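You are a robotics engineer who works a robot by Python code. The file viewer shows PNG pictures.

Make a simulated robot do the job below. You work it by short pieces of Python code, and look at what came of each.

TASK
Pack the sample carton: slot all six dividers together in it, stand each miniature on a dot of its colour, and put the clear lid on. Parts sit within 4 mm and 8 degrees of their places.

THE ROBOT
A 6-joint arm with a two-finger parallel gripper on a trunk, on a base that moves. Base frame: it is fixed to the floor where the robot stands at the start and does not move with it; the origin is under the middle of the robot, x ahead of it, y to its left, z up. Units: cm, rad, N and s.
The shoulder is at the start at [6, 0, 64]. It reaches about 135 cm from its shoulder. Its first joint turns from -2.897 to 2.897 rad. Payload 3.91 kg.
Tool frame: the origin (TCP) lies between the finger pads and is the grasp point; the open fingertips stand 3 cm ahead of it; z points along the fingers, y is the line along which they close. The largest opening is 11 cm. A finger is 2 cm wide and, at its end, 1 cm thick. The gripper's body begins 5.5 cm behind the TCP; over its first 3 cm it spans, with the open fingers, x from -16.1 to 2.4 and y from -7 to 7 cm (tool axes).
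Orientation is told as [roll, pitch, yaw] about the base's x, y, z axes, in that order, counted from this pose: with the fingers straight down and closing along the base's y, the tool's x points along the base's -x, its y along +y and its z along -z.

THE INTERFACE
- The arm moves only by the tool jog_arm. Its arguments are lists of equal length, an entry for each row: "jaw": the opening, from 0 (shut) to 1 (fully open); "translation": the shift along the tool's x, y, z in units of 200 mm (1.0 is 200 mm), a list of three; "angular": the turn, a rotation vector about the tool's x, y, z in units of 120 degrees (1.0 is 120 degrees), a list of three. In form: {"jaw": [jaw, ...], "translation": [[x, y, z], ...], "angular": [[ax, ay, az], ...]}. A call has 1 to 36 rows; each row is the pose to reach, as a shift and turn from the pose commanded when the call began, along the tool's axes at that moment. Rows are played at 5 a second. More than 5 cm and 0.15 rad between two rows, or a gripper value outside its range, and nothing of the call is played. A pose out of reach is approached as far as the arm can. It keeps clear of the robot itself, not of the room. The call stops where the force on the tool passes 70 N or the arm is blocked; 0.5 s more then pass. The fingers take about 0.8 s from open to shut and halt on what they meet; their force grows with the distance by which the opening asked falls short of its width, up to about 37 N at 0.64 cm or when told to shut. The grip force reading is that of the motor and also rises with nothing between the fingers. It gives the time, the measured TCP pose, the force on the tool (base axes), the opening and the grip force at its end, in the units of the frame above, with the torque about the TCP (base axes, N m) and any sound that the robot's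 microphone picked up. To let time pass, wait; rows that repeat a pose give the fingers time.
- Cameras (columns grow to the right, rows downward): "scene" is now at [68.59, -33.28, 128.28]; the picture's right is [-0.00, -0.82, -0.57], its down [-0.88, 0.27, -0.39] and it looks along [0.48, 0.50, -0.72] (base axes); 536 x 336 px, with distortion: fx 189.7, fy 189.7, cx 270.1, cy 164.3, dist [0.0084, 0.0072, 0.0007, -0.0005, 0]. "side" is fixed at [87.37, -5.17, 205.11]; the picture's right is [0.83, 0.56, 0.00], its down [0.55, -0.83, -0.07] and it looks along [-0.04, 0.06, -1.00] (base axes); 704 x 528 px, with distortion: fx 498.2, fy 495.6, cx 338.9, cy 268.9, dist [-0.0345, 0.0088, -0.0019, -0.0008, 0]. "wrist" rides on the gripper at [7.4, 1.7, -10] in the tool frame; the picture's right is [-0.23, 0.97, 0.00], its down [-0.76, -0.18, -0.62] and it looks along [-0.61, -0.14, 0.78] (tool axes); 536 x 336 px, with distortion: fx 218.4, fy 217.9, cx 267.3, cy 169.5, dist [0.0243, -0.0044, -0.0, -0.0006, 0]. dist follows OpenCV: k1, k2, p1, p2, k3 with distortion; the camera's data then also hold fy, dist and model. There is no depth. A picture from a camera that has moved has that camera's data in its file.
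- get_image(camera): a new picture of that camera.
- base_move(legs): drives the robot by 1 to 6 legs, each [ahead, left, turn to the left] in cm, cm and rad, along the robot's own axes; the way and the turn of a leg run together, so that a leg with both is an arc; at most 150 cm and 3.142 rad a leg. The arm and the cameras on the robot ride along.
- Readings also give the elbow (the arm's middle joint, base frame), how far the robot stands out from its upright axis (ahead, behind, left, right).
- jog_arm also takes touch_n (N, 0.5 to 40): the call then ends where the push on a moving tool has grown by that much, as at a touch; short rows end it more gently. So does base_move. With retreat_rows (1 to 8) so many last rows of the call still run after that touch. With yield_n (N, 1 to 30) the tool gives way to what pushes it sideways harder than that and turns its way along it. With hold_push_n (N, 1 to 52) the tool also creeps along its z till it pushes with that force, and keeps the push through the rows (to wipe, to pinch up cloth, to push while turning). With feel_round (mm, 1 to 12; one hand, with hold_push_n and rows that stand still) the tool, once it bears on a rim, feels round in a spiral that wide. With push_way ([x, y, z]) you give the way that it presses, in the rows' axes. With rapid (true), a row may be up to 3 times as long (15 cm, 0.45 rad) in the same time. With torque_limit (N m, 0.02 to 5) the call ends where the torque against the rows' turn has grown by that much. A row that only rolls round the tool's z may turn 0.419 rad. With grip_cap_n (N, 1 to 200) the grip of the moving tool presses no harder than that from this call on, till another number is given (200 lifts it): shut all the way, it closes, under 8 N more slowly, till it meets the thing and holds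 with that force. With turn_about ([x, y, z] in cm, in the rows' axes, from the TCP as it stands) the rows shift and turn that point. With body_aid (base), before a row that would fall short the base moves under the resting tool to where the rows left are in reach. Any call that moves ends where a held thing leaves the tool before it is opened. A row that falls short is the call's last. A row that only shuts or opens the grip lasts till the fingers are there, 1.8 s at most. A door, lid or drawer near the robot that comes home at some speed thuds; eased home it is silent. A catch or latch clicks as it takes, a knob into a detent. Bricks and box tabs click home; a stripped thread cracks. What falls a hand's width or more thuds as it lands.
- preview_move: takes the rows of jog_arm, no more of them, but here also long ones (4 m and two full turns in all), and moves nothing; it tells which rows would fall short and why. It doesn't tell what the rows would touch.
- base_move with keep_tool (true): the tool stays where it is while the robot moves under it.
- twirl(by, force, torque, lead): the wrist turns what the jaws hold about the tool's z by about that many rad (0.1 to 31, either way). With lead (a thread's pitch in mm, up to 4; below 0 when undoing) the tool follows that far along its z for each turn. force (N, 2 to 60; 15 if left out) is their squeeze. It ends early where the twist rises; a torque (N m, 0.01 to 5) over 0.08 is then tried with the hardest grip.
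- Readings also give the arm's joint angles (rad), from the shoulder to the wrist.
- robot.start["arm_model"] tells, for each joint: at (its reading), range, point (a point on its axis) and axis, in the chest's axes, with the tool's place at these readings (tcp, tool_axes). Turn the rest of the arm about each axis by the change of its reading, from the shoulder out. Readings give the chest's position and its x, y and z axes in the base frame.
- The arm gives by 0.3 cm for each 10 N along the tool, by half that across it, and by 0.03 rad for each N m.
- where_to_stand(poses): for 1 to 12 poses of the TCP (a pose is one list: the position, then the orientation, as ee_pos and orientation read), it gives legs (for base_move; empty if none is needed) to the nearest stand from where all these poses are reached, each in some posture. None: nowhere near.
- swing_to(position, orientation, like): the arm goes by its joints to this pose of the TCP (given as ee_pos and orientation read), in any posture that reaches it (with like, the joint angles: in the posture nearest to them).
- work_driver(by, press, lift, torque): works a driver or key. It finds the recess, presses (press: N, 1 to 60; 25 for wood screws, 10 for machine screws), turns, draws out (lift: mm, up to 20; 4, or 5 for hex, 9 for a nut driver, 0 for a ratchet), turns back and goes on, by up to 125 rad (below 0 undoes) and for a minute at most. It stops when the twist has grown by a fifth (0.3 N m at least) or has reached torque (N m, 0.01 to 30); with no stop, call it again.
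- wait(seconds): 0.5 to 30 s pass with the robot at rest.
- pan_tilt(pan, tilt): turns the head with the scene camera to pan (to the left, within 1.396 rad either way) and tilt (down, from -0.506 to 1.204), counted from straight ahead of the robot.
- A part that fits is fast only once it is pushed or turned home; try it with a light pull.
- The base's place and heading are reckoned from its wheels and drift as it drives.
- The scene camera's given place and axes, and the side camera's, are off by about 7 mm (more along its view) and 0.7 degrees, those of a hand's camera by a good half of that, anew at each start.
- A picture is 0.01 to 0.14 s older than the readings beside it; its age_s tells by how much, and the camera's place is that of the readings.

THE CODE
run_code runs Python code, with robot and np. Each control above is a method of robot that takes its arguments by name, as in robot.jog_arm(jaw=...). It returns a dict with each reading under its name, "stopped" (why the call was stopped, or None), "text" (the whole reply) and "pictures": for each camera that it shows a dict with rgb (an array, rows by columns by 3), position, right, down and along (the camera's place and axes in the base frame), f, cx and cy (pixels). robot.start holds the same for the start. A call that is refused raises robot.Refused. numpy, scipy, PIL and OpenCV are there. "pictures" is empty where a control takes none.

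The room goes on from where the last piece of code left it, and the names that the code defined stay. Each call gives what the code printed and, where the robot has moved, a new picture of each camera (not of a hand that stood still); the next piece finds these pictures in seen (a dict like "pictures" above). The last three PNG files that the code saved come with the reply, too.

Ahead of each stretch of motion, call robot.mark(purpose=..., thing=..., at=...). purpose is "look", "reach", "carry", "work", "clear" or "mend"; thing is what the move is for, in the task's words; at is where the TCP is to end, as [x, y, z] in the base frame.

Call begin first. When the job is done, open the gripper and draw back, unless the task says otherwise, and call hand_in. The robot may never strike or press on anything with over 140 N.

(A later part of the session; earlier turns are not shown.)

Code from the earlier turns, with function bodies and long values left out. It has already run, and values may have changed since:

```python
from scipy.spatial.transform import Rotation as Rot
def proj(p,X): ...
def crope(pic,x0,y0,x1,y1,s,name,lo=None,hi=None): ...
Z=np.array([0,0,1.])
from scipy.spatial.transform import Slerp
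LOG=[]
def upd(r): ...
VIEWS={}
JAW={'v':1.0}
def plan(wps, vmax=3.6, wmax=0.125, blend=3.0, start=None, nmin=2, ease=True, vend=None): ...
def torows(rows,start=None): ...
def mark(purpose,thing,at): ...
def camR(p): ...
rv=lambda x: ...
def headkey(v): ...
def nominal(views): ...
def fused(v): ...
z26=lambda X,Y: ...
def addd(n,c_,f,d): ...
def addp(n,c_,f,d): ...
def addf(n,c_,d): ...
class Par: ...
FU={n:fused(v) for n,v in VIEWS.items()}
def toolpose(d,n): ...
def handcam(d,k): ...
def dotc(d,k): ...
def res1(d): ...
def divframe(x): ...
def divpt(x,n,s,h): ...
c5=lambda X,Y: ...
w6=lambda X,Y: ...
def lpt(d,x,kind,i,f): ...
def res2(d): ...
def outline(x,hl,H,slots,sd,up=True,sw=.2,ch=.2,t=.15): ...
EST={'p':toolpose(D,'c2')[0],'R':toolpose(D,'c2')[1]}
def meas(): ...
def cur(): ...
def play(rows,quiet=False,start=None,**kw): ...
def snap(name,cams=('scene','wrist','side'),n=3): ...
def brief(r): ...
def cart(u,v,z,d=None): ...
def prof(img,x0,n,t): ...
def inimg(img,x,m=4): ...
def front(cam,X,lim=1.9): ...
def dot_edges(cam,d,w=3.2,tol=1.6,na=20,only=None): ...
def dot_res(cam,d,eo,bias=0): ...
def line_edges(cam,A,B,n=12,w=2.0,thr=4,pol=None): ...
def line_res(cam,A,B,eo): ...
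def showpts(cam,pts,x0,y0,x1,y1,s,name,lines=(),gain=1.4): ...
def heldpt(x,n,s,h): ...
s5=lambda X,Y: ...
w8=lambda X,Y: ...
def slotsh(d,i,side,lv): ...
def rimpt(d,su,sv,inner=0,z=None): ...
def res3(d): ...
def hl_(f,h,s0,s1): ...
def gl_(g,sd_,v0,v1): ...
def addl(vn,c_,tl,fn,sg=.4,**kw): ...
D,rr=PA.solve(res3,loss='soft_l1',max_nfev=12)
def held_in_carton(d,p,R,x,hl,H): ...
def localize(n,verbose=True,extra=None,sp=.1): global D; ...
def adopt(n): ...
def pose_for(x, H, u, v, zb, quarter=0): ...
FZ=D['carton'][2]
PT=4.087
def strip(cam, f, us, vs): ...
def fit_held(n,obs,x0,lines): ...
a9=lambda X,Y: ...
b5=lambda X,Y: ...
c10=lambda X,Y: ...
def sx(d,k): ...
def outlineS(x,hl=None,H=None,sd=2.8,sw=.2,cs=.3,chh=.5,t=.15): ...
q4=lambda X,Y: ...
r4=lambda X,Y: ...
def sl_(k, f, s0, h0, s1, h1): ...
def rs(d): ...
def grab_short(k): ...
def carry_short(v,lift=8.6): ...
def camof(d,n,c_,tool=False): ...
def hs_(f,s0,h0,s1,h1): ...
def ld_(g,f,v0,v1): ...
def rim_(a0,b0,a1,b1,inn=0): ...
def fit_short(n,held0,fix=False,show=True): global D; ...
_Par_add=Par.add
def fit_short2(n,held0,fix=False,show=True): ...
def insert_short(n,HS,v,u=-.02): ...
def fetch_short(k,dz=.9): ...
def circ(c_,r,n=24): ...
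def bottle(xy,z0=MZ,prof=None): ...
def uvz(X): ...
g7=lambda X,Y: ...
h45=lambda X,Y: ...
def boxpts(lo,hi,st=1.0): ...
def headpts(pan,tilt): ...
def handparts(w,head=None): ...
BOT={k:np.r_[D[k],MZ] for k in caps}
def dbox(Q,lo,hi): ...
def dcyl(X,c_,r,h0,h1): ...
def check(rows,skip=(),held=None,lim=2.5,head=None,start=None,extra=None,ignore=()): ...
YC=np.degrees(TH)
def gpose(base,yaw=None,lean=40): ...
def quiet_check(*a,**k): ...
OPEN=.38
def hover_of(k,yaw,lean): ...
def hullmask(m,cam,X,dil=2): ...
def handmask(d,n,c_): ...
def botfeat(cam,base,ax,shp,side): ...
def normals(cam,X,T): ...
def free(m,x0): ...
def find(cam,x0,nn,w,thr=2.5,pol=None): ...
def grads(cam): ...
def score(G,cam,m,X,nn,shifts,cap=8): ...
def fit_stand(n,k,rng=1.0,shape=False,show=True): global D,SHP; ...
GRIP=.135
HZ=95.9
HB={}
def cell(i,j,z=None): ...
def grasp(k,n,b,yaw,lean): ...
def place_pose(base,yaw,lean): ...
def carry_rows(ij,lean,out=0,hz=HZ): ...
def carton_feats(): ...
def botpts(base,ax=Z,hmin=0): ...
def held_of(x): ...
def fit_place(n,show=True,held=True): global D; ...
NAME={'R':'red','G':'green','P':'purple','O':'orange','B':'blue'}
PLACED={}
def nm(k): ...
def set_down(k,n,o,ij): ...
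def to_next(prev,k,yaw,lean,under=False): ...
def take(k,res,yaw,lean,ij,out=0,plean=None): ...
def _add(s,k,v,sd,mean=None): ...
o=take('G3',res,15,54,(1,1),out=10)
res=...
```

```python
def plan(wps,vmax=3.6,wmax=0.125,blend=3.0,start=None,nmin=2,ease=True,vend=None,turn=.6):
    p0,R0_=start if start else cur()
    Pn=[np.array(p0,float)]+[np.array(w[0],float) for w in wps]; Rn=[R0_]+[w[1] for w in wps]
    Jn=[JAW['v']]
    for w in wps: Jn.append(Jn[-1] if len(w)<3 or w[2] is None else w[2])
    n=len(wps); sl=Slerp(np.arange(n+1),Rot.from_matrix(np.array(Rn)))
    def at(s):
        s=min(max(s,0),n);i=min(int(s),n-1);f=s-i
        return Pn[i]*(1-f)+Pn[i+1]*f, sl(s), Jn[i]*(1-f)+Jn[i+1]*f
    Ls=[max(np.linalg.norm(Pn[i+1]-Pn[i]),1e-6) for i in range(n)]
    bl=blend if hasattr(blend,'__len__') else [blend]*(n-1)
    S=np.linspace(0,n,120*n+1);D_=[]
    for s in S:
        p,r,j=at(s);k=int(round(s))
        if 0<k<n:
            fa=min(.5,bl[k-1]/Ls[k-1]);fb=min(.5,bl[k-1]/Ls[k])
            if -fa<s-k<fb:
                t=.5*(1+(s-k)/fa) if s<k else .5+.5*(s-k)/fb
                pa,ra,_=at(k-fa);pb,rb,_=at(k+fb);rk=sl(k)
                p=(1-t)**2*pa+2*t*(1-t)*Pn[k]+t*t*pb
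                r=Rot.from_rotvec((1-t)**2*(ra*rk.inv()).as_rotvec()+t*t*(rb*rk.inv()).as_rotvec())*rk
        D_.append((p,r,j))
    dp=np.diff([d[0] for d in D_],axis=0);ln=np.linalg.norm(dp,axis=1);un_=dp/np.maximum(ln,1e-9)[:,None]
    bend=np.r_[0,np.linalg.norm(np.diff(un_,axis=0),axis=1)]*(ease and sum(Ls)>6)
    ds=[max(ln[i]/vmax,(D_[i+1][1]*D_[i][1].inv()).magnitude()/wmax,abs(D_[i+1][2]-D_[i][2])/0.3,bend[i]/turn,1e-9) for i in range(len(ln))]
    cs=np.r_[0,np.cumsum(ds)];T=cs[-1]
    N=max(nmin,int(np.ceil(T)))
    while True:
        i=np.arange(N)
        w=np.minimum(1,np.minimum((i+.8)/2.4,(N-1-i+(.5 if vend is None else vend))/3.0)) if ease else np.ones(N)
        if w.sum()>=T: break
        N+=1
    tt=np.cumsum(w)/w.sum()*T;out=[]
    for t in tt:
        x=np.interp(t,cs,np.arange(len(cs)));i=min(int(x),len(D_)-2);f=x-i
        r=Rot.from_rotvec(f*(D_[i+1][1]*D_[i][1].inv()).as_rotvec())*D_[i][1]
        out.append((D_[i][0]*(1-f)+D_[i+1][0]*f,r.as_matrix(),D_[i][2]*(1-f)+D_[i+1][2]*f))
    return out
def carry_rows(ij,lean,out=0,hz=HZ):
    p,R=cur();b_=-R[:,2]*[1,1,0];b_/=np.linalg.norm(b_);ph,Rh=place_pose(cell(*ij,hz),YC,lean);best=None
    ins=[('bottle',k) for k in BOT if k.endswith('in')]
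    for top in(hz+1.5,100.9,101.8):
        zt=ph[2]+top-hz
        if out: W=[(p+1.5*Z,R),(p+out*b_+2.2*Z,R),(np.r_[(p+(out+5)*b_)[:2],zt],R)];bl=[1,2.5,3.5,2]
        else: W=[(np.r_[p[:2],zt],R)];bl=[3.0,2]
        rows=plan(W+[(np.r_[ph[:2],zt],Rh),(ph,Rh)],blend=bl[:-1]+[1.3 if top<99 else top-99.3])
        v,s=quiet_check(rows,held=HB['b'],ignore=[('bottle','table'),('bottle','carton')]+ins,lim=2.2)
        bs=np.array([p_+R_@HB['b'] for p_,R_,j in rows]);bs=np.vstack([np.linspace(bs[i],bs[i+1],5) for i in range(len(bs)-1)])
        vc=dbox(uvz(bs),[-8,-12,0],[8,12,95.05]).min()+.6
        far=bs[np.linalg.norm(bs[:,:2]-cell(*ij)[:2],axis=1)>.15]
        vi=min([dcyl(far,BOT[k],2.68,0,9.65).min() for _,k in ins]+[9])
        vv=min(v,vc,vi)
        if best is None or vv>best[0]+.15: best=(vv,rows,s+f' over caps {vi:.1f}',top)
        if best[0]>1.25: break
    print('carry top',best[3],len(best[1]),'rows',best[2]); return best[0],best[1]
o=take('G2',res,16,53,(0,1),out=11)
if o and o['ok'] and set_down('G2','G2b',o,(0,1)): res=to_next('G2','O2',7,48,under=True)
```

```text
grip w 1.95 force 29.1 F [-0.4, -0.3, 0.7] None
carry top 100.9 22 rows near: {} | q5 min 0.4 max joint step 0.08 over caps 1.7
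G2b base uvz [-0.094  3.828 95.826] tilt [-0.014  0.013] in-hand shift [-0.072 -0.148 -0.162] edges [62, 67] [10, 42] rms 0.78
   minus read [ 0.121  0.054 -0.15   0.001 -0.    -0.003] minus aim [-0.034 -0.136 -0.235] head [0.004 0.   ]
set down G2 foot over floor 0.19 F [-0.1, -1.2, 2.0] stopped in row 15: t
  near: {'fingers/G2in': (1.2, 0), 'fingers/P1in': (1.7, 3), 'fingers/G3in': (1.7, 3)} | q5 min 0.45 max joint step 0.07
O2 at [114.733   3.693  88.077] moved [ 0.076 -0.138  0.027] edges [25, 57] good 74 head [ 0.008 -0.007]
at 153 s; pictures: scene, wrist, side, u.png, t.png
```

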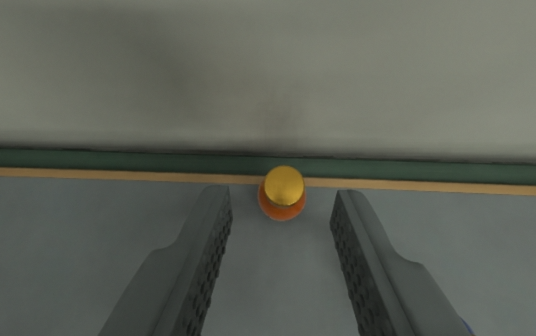

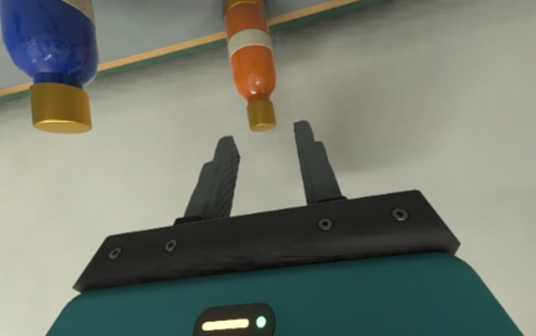

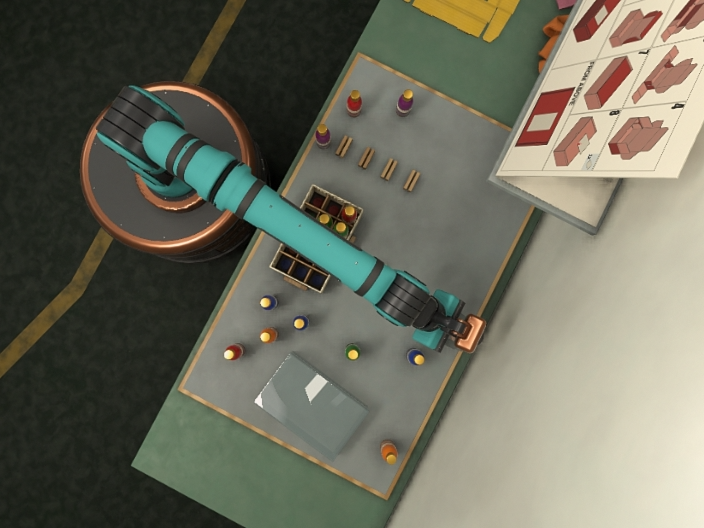

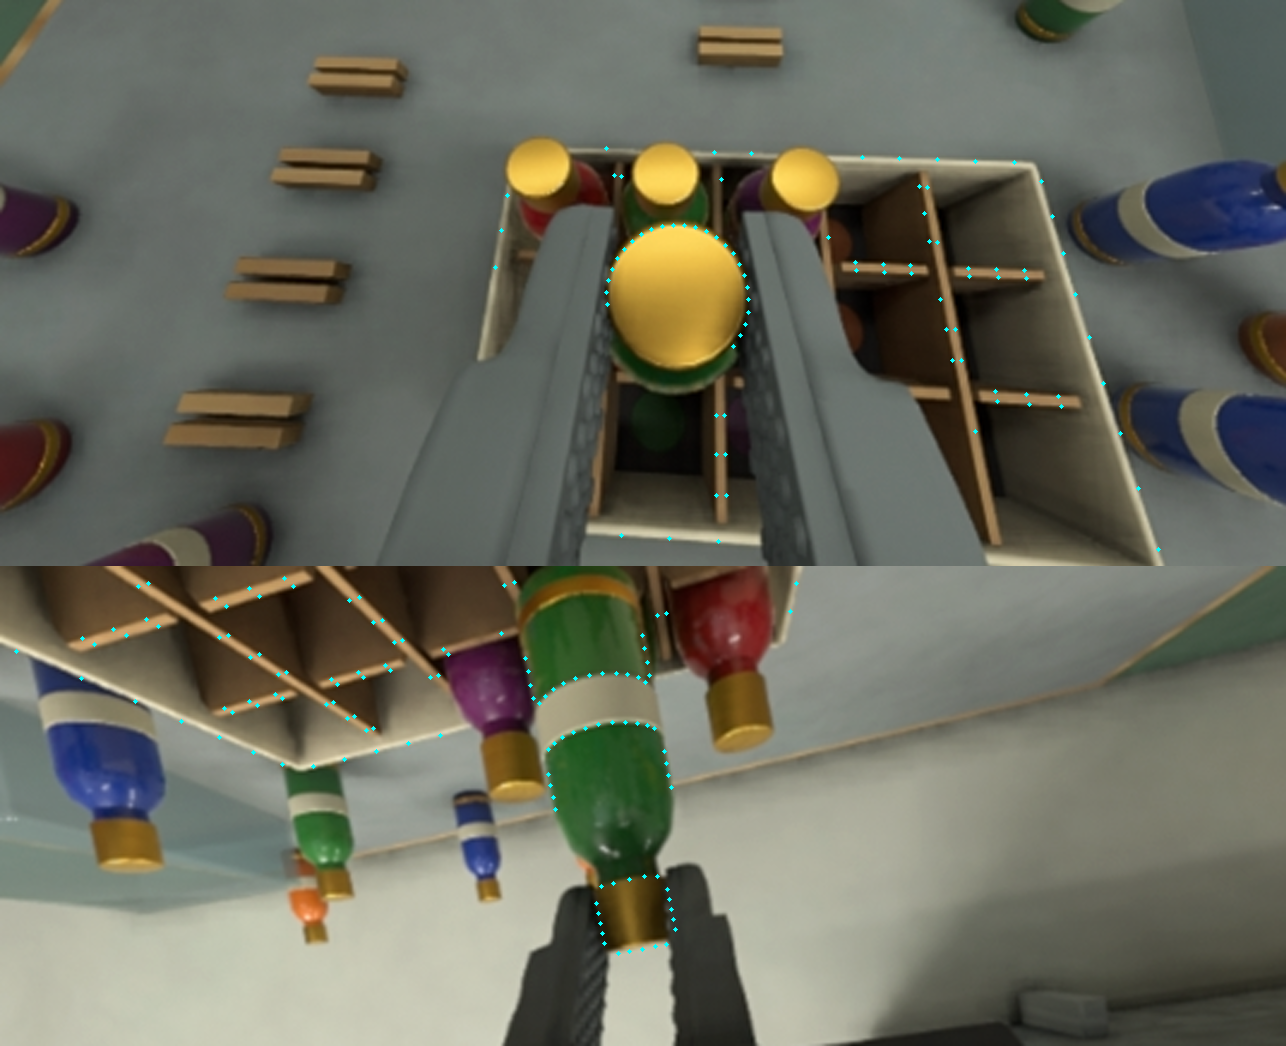

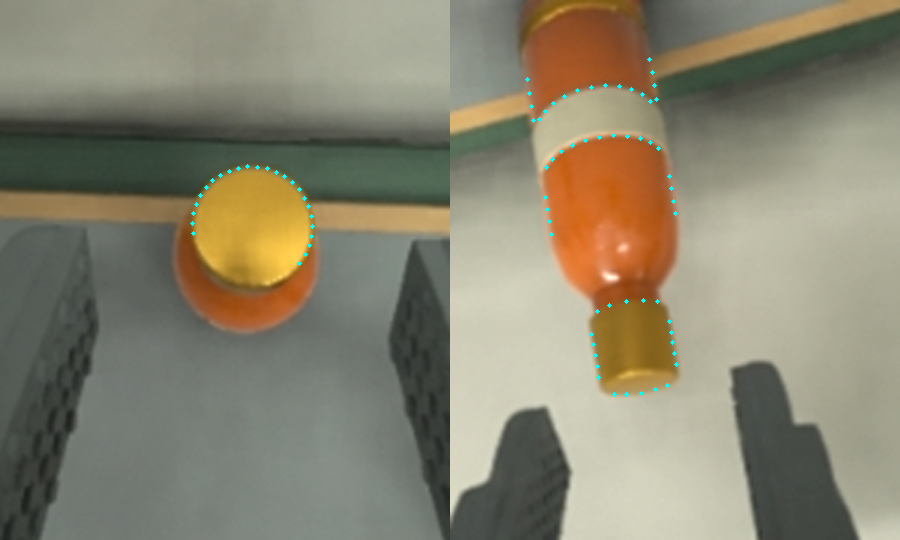

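```python
def to_next(prev,k,yaw,lean,under=False):
    p,R=cur();ph,Rh,pg,b_=hover_of(k,yaw,lean)
    JAW['v']=.26
    if under: W=[(p+4.4*Z,R,.26),(np.r_[(ph+6*b_)[:2],p[2]+4.2],Rh,OPEN),(ph,Rh,OPEN)];bl=[1.6,4]
    else: W=[(p+4.4*Z,R,.26),(np.r_[(ph+.7*b_)[:2],p[2]+4.2],Rh,OPEN),(ph,Rh,OPEN)];bl=[1.6,2]
    rows=plan(W,blend=bl);v=check(rows[1:],start=rows[0][:2],lim=2,ignore=[('fingers',k),('fingers',prev+'in')])
    if v<.6: print('path too tight');JAW['v']=GRIP;return None
    mark('clear',nm(prev),p+4.4*Z);play([(p,R,.26)],quiet=True)
    mark('reach',nm(k),pg);play(rows,quiet=True);snap(k+'a')
    return fit_stand(k+'a',k)
def cycle(k,res,yaw,lean,ij,nxt,out=0):
    global o
    if res is None: return None
    o=take(k,res,yaw,lean,ij,out=out)
    if o and o['ok'] and set_down(k,k+'b',o,ij): return to_next(k,*nxt) if nxt else 'done'
    print('HALT at',k); return None
res=cycle('O2',res,7,48,(1,-1),('B3',2,40),out=2)
res=cycle('B3',res,2,40,(1,-2),('O3',-2,40))
```

```text
grip w 2.01 force 29.3 F [-0.1, 0.1, 0.1] None
carry top 97.4 18 rows near: {} | q5 min 0.55 max joint step 0.07 over caps 1.4
O2b base uvz [ 3.865 -3.946 95.98 ] tilt [ 0.004 -0.006] in-hand shift [-0.051  0.098 -0.045] edges [40, 14] [15, 43] rms 0.69
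   minus read [-0.188  0.149  0.002 -0.004 -0.001 -0.001] minus aim [-0.21   0.095  0.016] head [ 0.006 -0.007]
set down O2 foot over floor 0.13 F [-0.3, 0.3, 1.9] stopped in row 15: t
  near: {'fingers/P1in': (0.7, 0)} | q5 min 0.56 max joint step 0.08
B3 at [108.497  -5.758  88.091] moved [-0.057 -0.061  0.041] edges [25, 58] good 78 head [ 0.008 -0.008]
grip w 1.98 force 27.6 F [1.1, -0.6, 1.0] None
carry top 97.4 17 rows near: {} | q5 min 0.71 max joint step 0.07 over caps 1.5
B3b base uvz [ 3.868 -8.083 95.917] tilt [ 0.004 -0.004] in-hand shift [-0.005  0.007 -0.048] edges [67, 8] [10, 44] rms 0.69
   minus read [-0.013  0.081  0.042  0.     0.003 -0.004] minus aim [-0.117  0.067 -0.013] head [ 0.007 -0.002]
set down B3 foot over floor 0.16 F [0.5, -0.6, 1.0] stopped in row 15: t
  near: {'fingers/O2in': (0.7, 0)} | q5 min 0.75 max joint step 0.08
O3 at [115.319 -26.62   88.152] moved [-0.093 -0.018  0.102] edges [23, 58] good 70 head [ 0.004 -0.006]
at 182 s; pictures: scene, wrist, side, u.png, t.png
```

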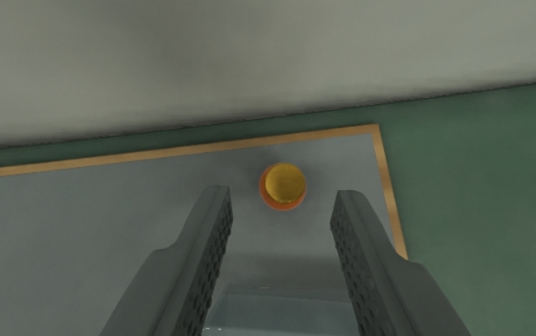

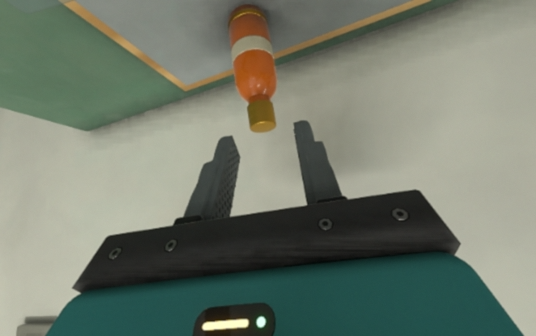

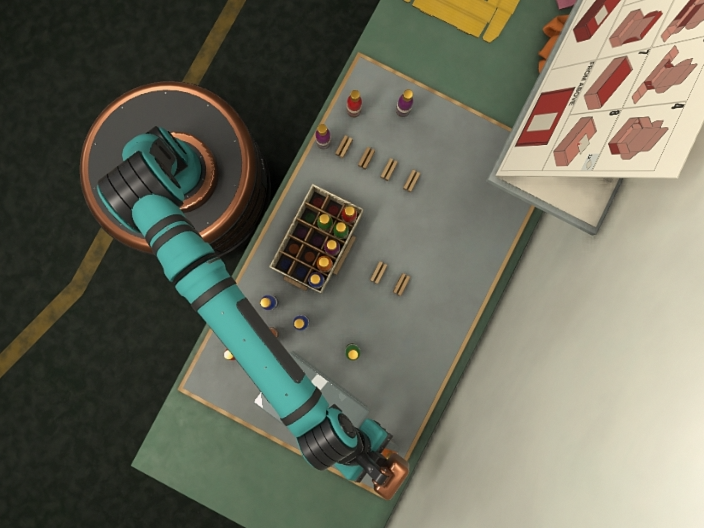

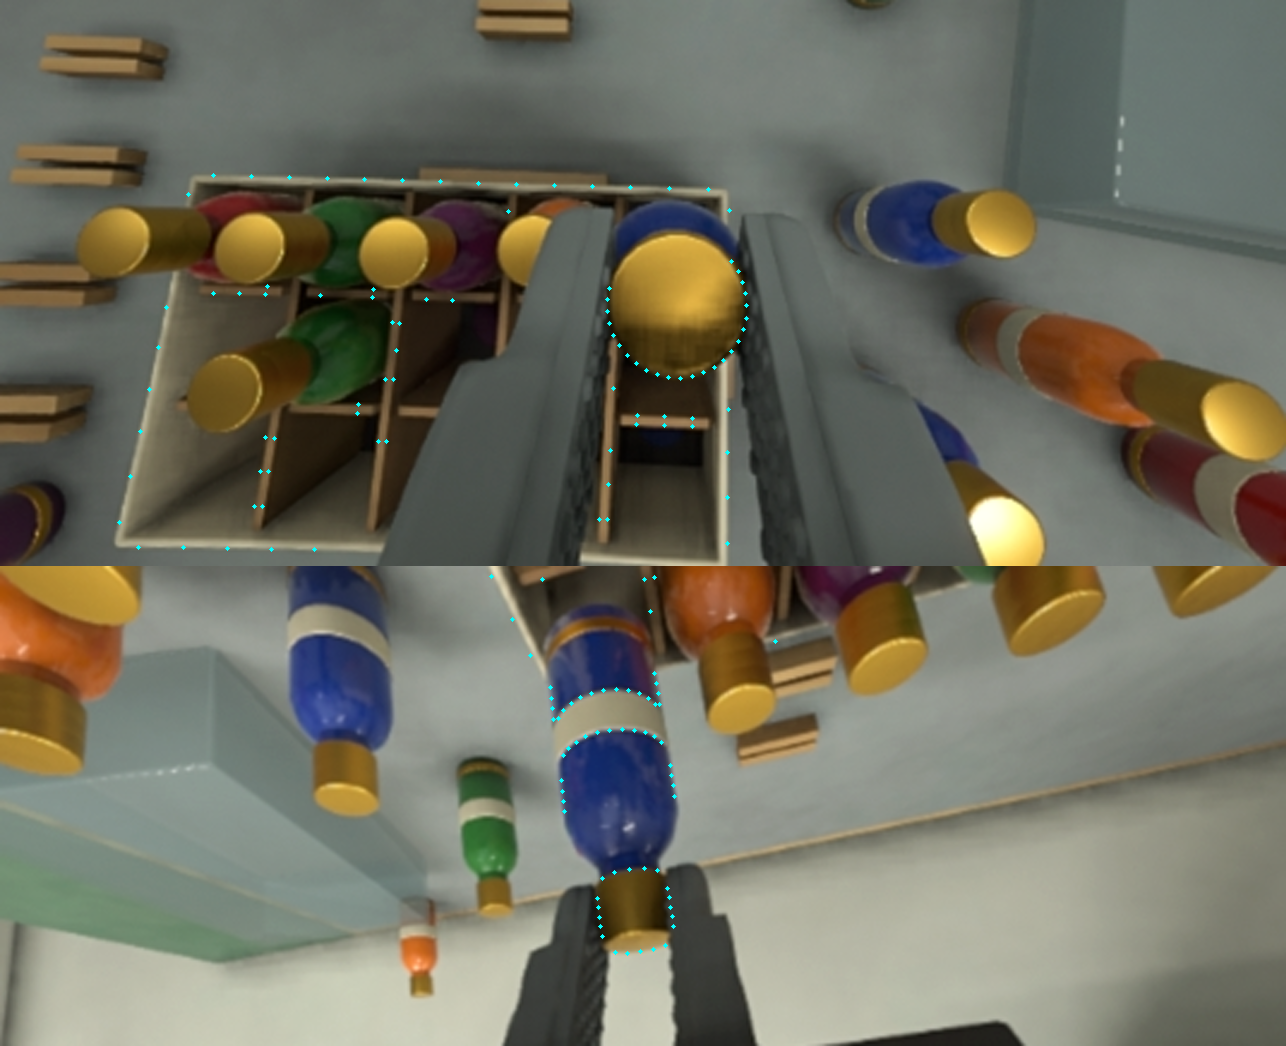

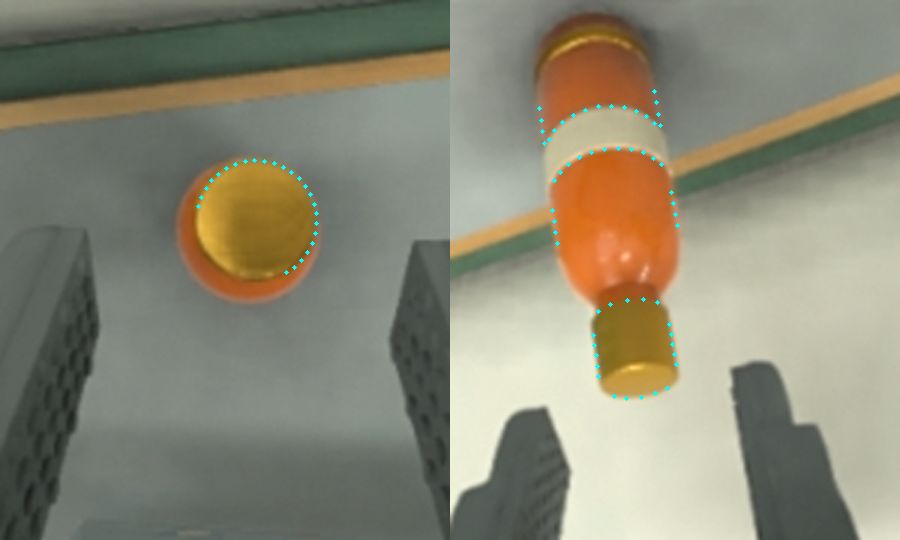

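```python
res=cycle('O3',res,-2,40,(0,-1),('B2',5,40))
res=cycle('B2',res,5,40,(0,-2),('R1',0,40))
res=cycle('R1',res,0,40,(0,2),('P2',12,40))
```

```text
grip w 1.98 force 29.1 F [0.3, -0.1, 0.1] None
carry top 100.9 24 rows near: {} | q5 min 0.81 max joint step 0.09 over caps 1.8
O3b base uvz [ 0.024 -4.057 95.657] tilt [0.033 0.003] in-hand shift [ 0.1  -0.01  0.09] edges [73, 35] [9, 45] rms 0.81
   minus read [-0.025  0.11  -0.021  0.     0.001 -0.008] minus aim [ 0.019  0.074 -0.111] head [0.004 0.001]
set down O3 foot over floor 0.02 F [-0.1, 0.5, 0.8] stopped in row 15: t
  near: {} | q5 min 0.7 max joint step 0.09
B2 at [ 82.826 -13.885  88.173] moved [-0.031 -0.016  0.123] edges [25, 40] good 60 head [ 0.007 -0.006]
grip w 1.99 force 28.3 F [-0.2, -0.9, 0.4] None
carry top 100.9 14 rows near: {} | q5 min 0.72 max joint step 0.06 over caps 1.8
B2b base uvz [ 0.049 -8.01  96.013] tilt [-0.003  0.005] in-hand shift [-0.005 -0.039 -0.178] edges [77, 13] [8, 44] rms 0.68
   minus read [ 0.056  0.082  0.005  0.001  0.001 -0.004] minus aim [ 0.133  0.239 -0.026] head [ 0.007 -0.001]
set down B2 foot over floor 0.14 F [-0.5, 1.1, 1.7] stopped in row 15: t
  near: {'fingers/O3in': (0.7, 0)} | q5 min 0.76 max joint step 0.08
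R1 at [ 74.302 -27.811  88.171] moved [-0.028  0.014  0.121] edges [25, 57] good 76 head [ 0.007 -0.008]
grip w 1.99 force 28.7 F [-0.9, 0.2, -0.7] None
carry top 100.9 21 rows near: {} | q5 min 0.8 max joint step 0.1 over caps 1.7
R1b base uvz [ 0.121  8.213 95.995] tilt [-0.001  0.006] in-hand shift [-0.139 -0.054 -0.072] edges [67, 49] [9, 42] rms 0.62
   minus read [ 0.059  0.013 -0.015  0.004 -0.    -0.006] minus aim [ 0.079  0.098 -0.046] head [ 0.004 -0.002]
set down R1 foot over floor 0.13 F [0.1, -0.7, 0.1] stopped in row 15: t
  near: {'fingers/G2in': (0.7, 0)} | q5 min 0.74 max joint step 0.09
P2 at [74.013 41.566 88.127] moved [0.127 0.101 0.077] edges [25, 58] good 76 head [ 0.007 -0.009]
at 227 s; pictures: scene, wrist, side, u.png, t.png
```

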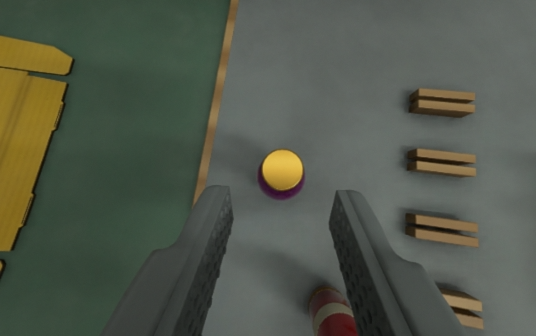

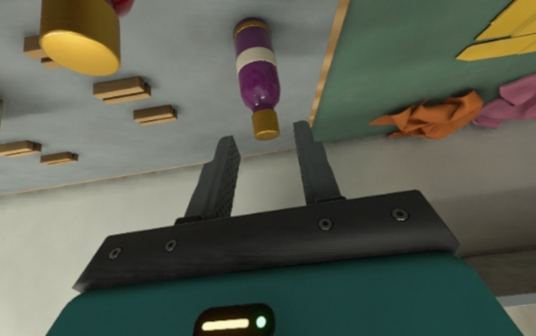

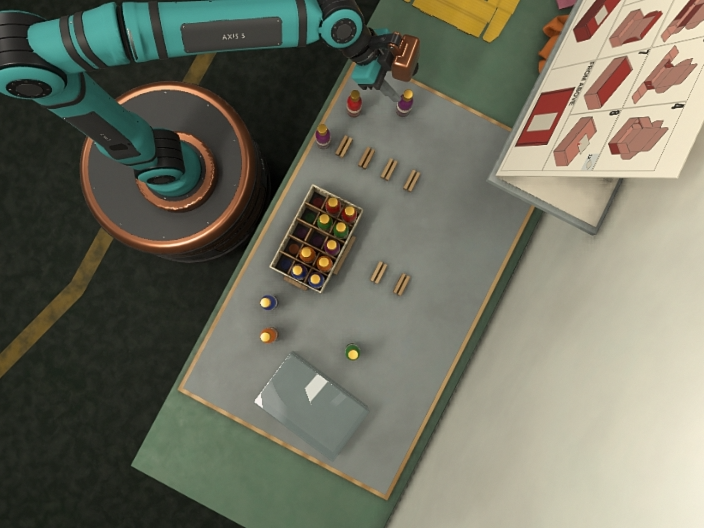

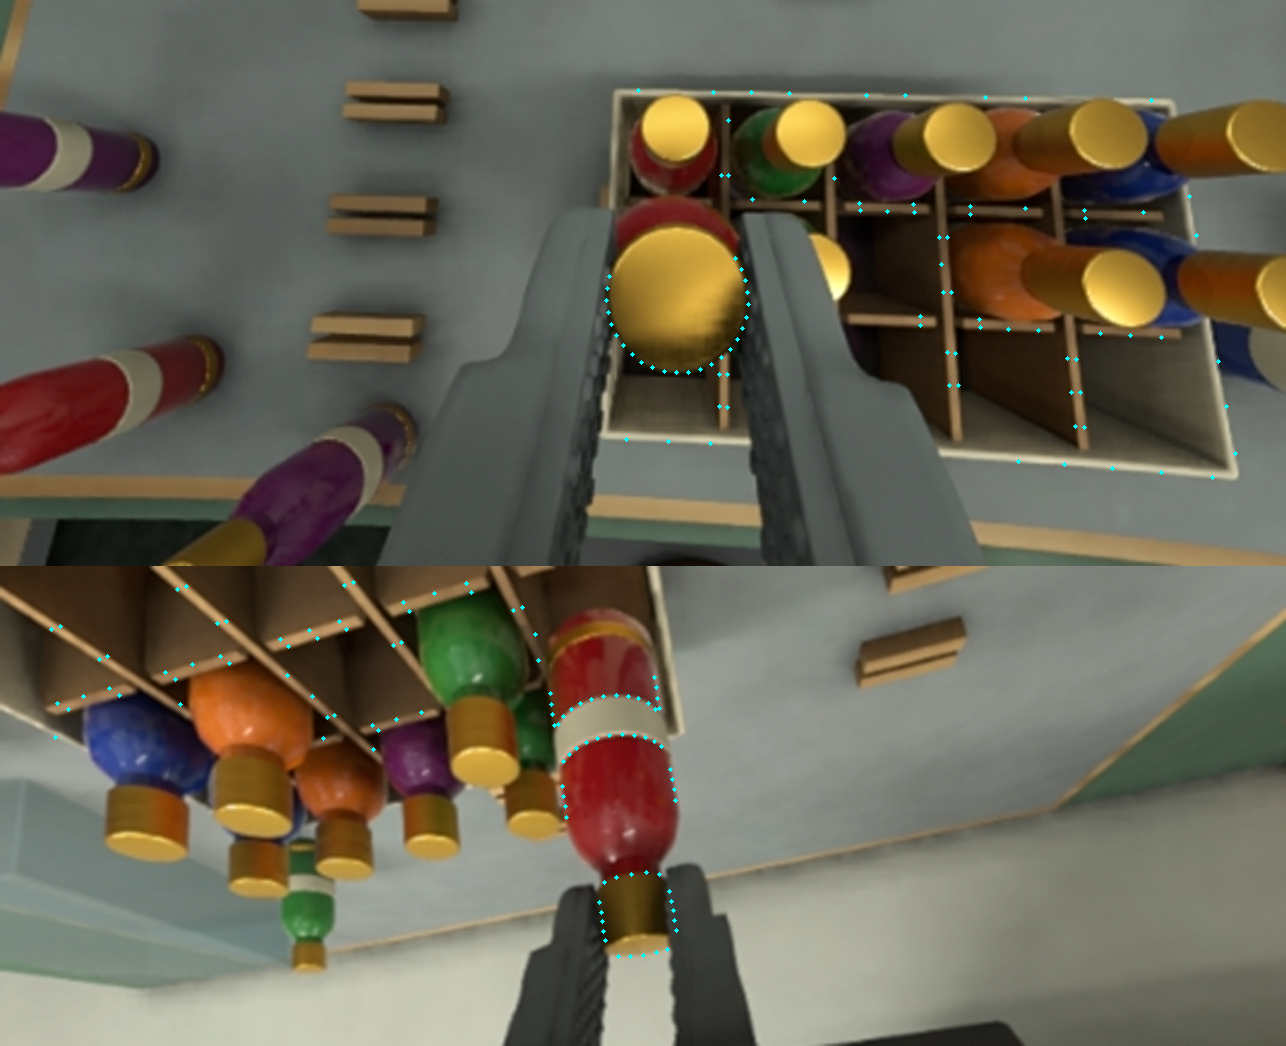

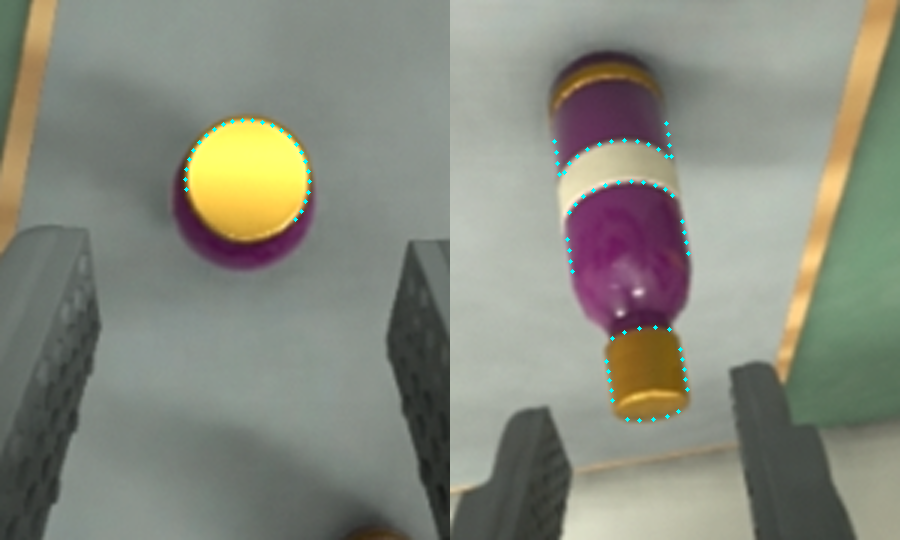

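```python
for n in ('O3a','B2a','R1a','P2a'):
    print(n,FU[n][0]-VIEWS[n]['est'][0],Rot.from_matrix(FU[n][1]@VIEWS[n]['est'][1].T).as_rotvec(),VIEWS[n]['q'],proj(camof(D,n,'scene'),np.r_[D[n[:2]],97.7]))
print(LOG[-1]); print(FU['R1bd'][0],FU['R1b'][0],toolpose(D,'R1b')[0])
```

```text
O3a [0.2   0.171 0.308] [ 0.    -0.007  0.004] [0.318, 0.407, 0.0, 1.23, 0.251, 0.831, -0.393] [[284.692 180.907]]
B2a [-0.053 -0.085  0.13 ] [0.002 0.002 0.009] [0.323, -0.175, 0.0, 1.941, 0.393, 0.761, -0.62] [[279.397 174.897]]
R1a [ 0.141 -0.125  0.119] [-0.002 -0.004  0.007] [0.637, -0.208, 0.0, 1.972, 0.538, 0.855, -0.894] [[277.802 179.971]]
P2a [-0.229  0.071 -0.156] [0.    0.001 0.007] [-0.791, -0.099, 0.0, 1.874, -0.499, 0.817, 0.819] [[283.252 172.53 ]]
t: 226.7
ee_pos: [70.39, 40.89, 100.92]
orientation: [0.001, -0.697, 0.217]
force: [1.2, -0.1, -0.2]
ft_torque: [0.01, -0.04, -0.03]
gripper_width: 4.1
grasp_force: 0.0
joint angles: [-0.791, -0.099, 0.0, 1.874, -0.499, 0.817, 0.819]
elbow: [19.01, -1.16, 123.2]
joints allow a turn about the tool's z of: [2.094, -3.84]
robot x, y, heading: [13.79, 0.25, 0.002]
stands out: [60.9, 30.5, 45.9, 30.5]
chest position: [20.09, -0.01, 64.0]
chest axes: [[1.0, 0.0015, -0.0021], [-0.0015, 1.0, -0.0011], [0.0021, 0.0011, 1.0]]
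head pan, tilt: [0.035, 0.541]
[72.79  11.681 99.658] [ 72.86   11.764 106.302] [ 72.919  11.778 106.286]
at 227 s; pictures: none, as the robot has not moved
```

```python
res=cycle('P2',res,12,40,(0,0),('R3',12,40))
res=cycle('R3',res,12,40,(-1,2),('P3',10,40))
res=cycle('P3',res,10,40,(-1,0),('G1',3,40))
```

```text
grip w 2.0 force 28.6 F [-0.2, 0.2, -0.1] None
carry top 100.9 21 rows near: {} | q5 min 0.78 max joint step 0.09 over caps 1.7
P2b base uvz [-0.094 -0.169 95.881] tilt [0.028 0.009] in-hand shift [ 0.157 -0.052 -0.037] edges [44, 25] [8, 36] rms 0.76
   minus read [ 0.031  0.083 -0.07   0.001  0.    -0.004] minus aim [-0.009 -0.095  0.046] head [ 0.006 -0.   ]
set down P2 foot over floor 0.05 F [0.1, 0.2, 1.0] stopped in row 15: t
  near: {'fingers/G2in': (0.6, 0), 'fingers/O3in': (0.7, 0)} | q5 min 0.69 max joint step 0.11
R3 at [64.408 34.849 88.09 ] moved [0.195 0.198 0.04 ] edges [25, 58] good 78 head [ 0.007 -0.009]
grip w 1.96 force 27.5 F [-0.2, -0.9, 1.1] None
carry top 97.4 16 rows near: {'bottle/P3': (1.7, 7)} | q5 min 0.82 max joint step 0.09 over caps 1.4
R3b base uvz [-3.992  8.037 96.015] tilt [-0.014  0.014] in-hand shift [ 0.021 -0.141 -0.177] edges [63, 47] [11, 41] rms 0.67
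   minus read [ 0.082  0.002 -0.092  0.002  0.001 -0.007] minus aim [ 0.16  -0.001 -0.014] head [ 0.003 -0.   ]
set down R3 foot over floor 0.17 F [0.0, -0.6, 1.4] stopped in row 15: t
  near: {} | q5 min 0.75 max joint step 0.1
P3 at [62.73  24.319 88.061] moved [0.13  0.169 0.011] edges [25, 57] good 78 head [ 0.007 -0.008]
grip w 2.0 force 28.2 F [0.4, 1.7, 0.2] None
carry top 100.9 17 rows near: {} | q5 min 0.8 max joint step 0.11 over caps 1.9
P3b base uvz [-4.124  0.151 95.949] tilt [0.001 0.007] in-hand shift [-0.052 -0.062 -0.091] edges [63, 37] [10, 44] rms 0.65
   minus read [-0.017  0.052 -0.024  0.002  0.001 -0.007] minus aim [ 0.006  0.216 -0.048] head [ 0.004 -0.001]
set down P3 foot over floor 0.14 F [0.2, 0.5, 2.2] stopped in row 15: t
  near: {} | q5 min 0.71 max joint step 0.05
G1 at [ 96.18  -12.881  88.077] moved [-0.017 -0.123  0.027] edges [25, 58] good 77 head [ 0.007 -0.01 ]
at 270 s; pictures: scene, wrist, side, u.png, t.png
```

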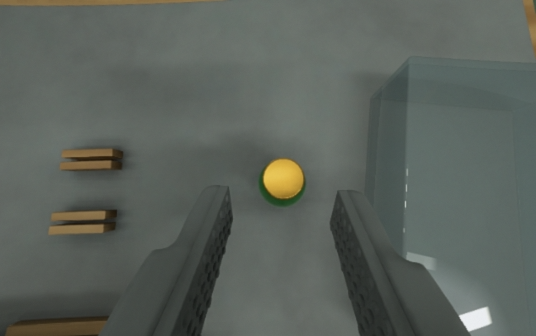

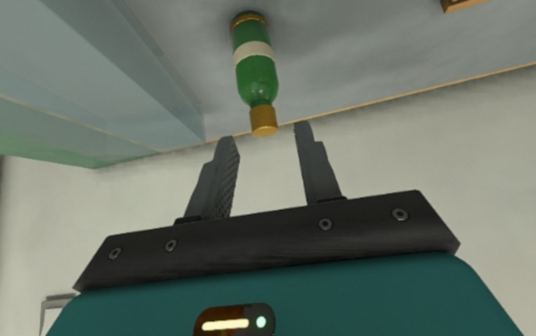

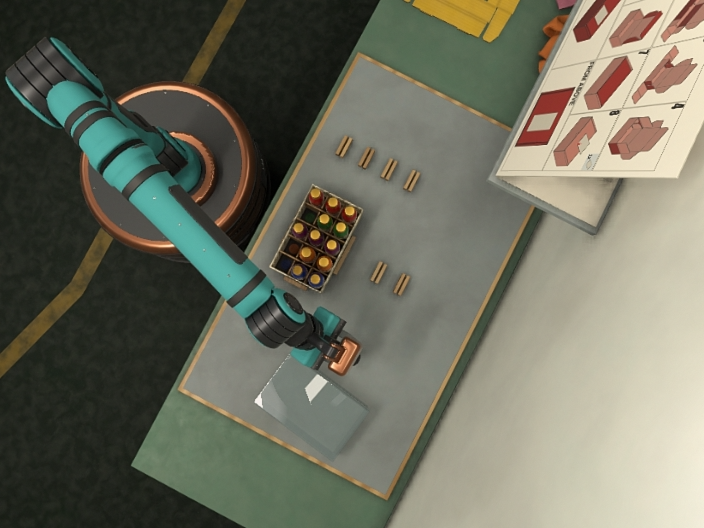

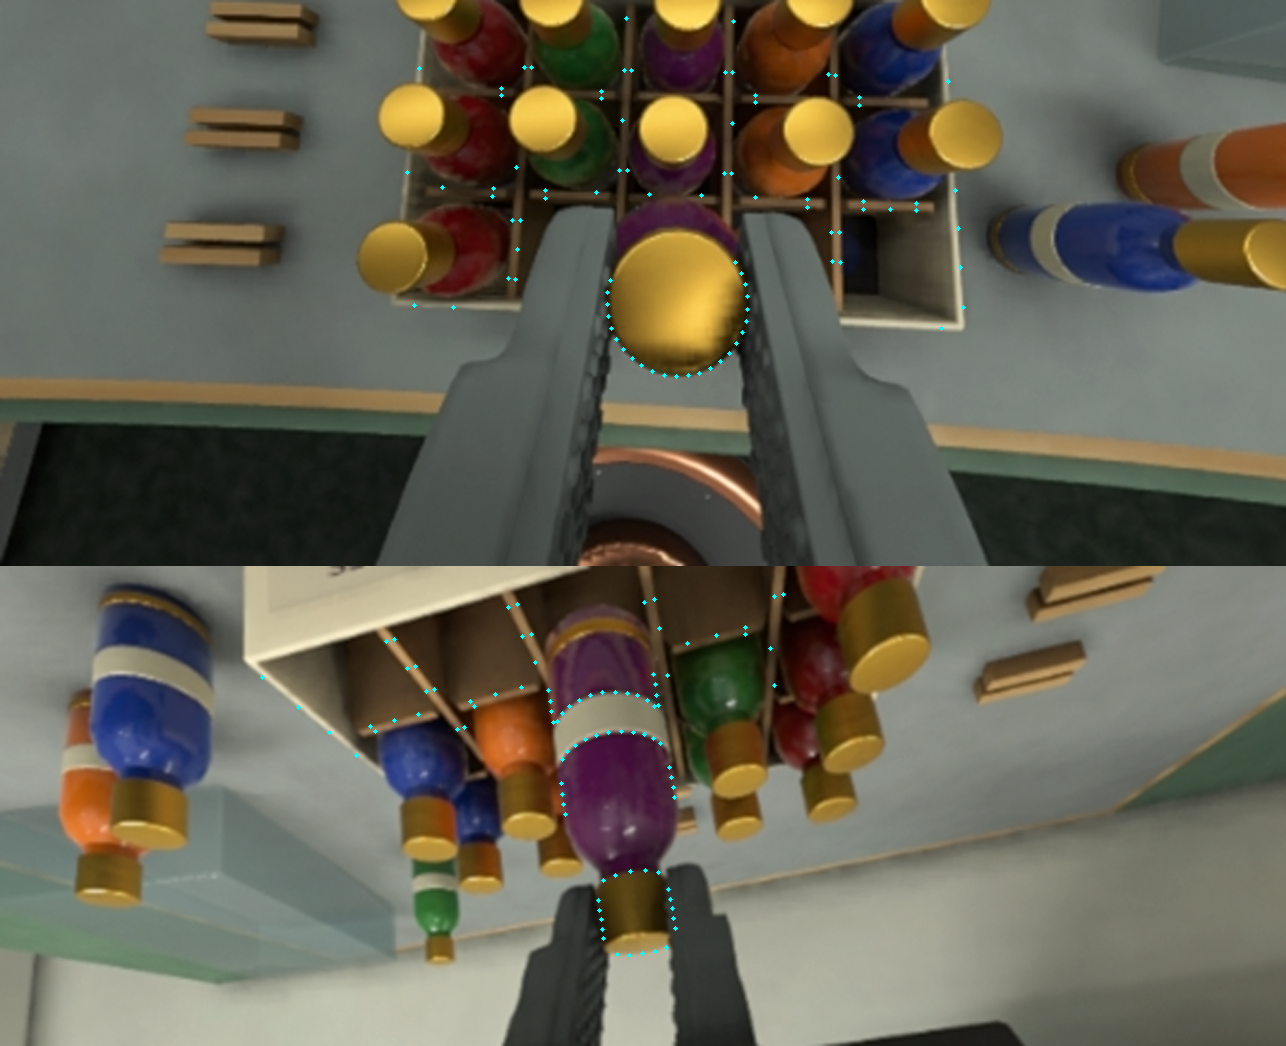

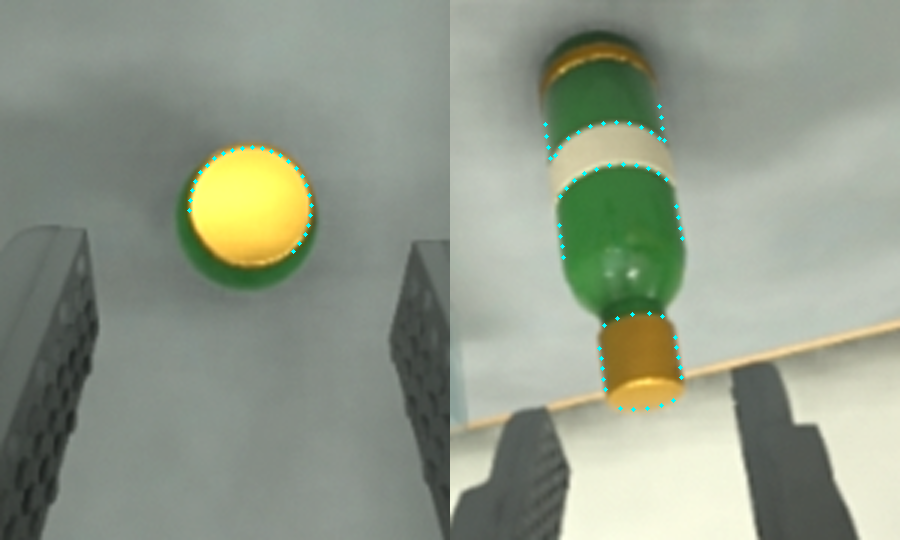

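```python
res=cycle('G1',res,3,40,(-1,1),('O1',0,40))
res=cycle('O1',res,0,40,(-1,-1),('B1',3,40))
res=cycle('B1',res,3,40,(-1,-2),None)
print(res,PLACED)
crope(VIEWS['G1a']['scene'],340,30,536,336,4,'a.png',40,150); crope(VIEWS['O1a']['scene'],250,0,536,200,4.5,'b.png',40,150); crope(VIEWS['O1a']['wrist'],0,0,300,230,4.5,'c.png',50,170)
```

```text
grip w 1.98 force 28.9 F [-0.2, 0.8, 0.1] None
carry top 100.9 20 rows near: {} | q5 min 0.69 max joint step 0.06 over caps 1.8
G1b base uvz [-4.066  4.202 95.879] tilt [-0.002  0.009] in-hand shift [ 0.109 -0.03  -0.186] edges [60, 33] [11, 41] rms 0.7
   minus read [ 0.01   0.009 -0.11  -0.001 -0.    -0.007] minus aim [ 0.228  0.228 -0.091] head [ 0.003 -0.001]
set down G1 foot over floor 0.14 F [-0.6, -0.3, 1.9] stopped in row 15: t
  near: {'fingers/R3in': (0.6, 0), 'fingers/P3in': (0.6, 0)} | q5 min 0.75 max joint step 0.1
O1 at [ 78.575 -20.254  88.096] moved [0.038 0.088 0.046] edges [25, 58] good 77 head [ 0.007 -0.009]
grip w 1.96 force 28.5 F [0.3, -0.3, -0.8] None
carry top 100.9 16 rows near: {'bottle/lid': (1.9, 2)} | q5 min 0.73 max joint step 0.07 over caps 1.8
O1b base uvz [-4.24  -3.886 96.091] tilt [-0.     0.009] in-hand shift [-0.073 -0.066 -0.286] edges [48, 18] [11, 45] rms 0.76
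   minus read [ 0.003  0.16  -0.071  0.001  0.    -0.005] minus aim [-0.053  0.288 -0.075] head [ 0.005 -0.001]
set down O1 foot over floor 0.11 F [0.3, 0.4, 2.1] stopped in row 15: t
  near: {'fingers/P3in': (0.7, 0)} | q5 min 0.76 max joint step 0.09
B1 at [ 74.298 -14.262  88.127] moved [-0.02   0.005  0.077] edges [25, 58] good 76 head [ 0.007 -0.008]
grip w 1.98 force 30.1 F [-0.3, 0.4, -0.2] None
carry top 97.4 12 rows near: {} | q5 min 0.74 max joint step 0.06 over caps 1.4
B1b base uvz [-4.107 -8.049 95.981] tilt [-0.006 -0.   ] in-hand shift [ 0.086 -0.084 -0.103] edges [42, 9] [11, 43] rms 0.59
   minus read [-0.045  0.166 -0.045  0.001  0.001 -0.004] minus aim [0.077 0.163 0.056] head [ 0.006 -0.001]
set down B1 foot over floor 0.13 F [0.1, 0.2, 0.9] stopped in row 15: t
done {(1, 2): 'R2', (1, 0): 'P1', (1, 1): 'G3', (0, 1): 'G2', (1, -1): 'O2', (1, -2): 'B3', (0, -1): 'O3', (0, -2): 'B2', (0, 2): 'R1', (0, 0): 'P2', (-1, 2): 'R3', (-1, 0): 'P3', (-1, 1): 'G1', (-1, -1): 'O1', (-1, -2): 'B1'}
at 308 s; pictures: scene, wrist, side, a.png, b.png, c.png
```

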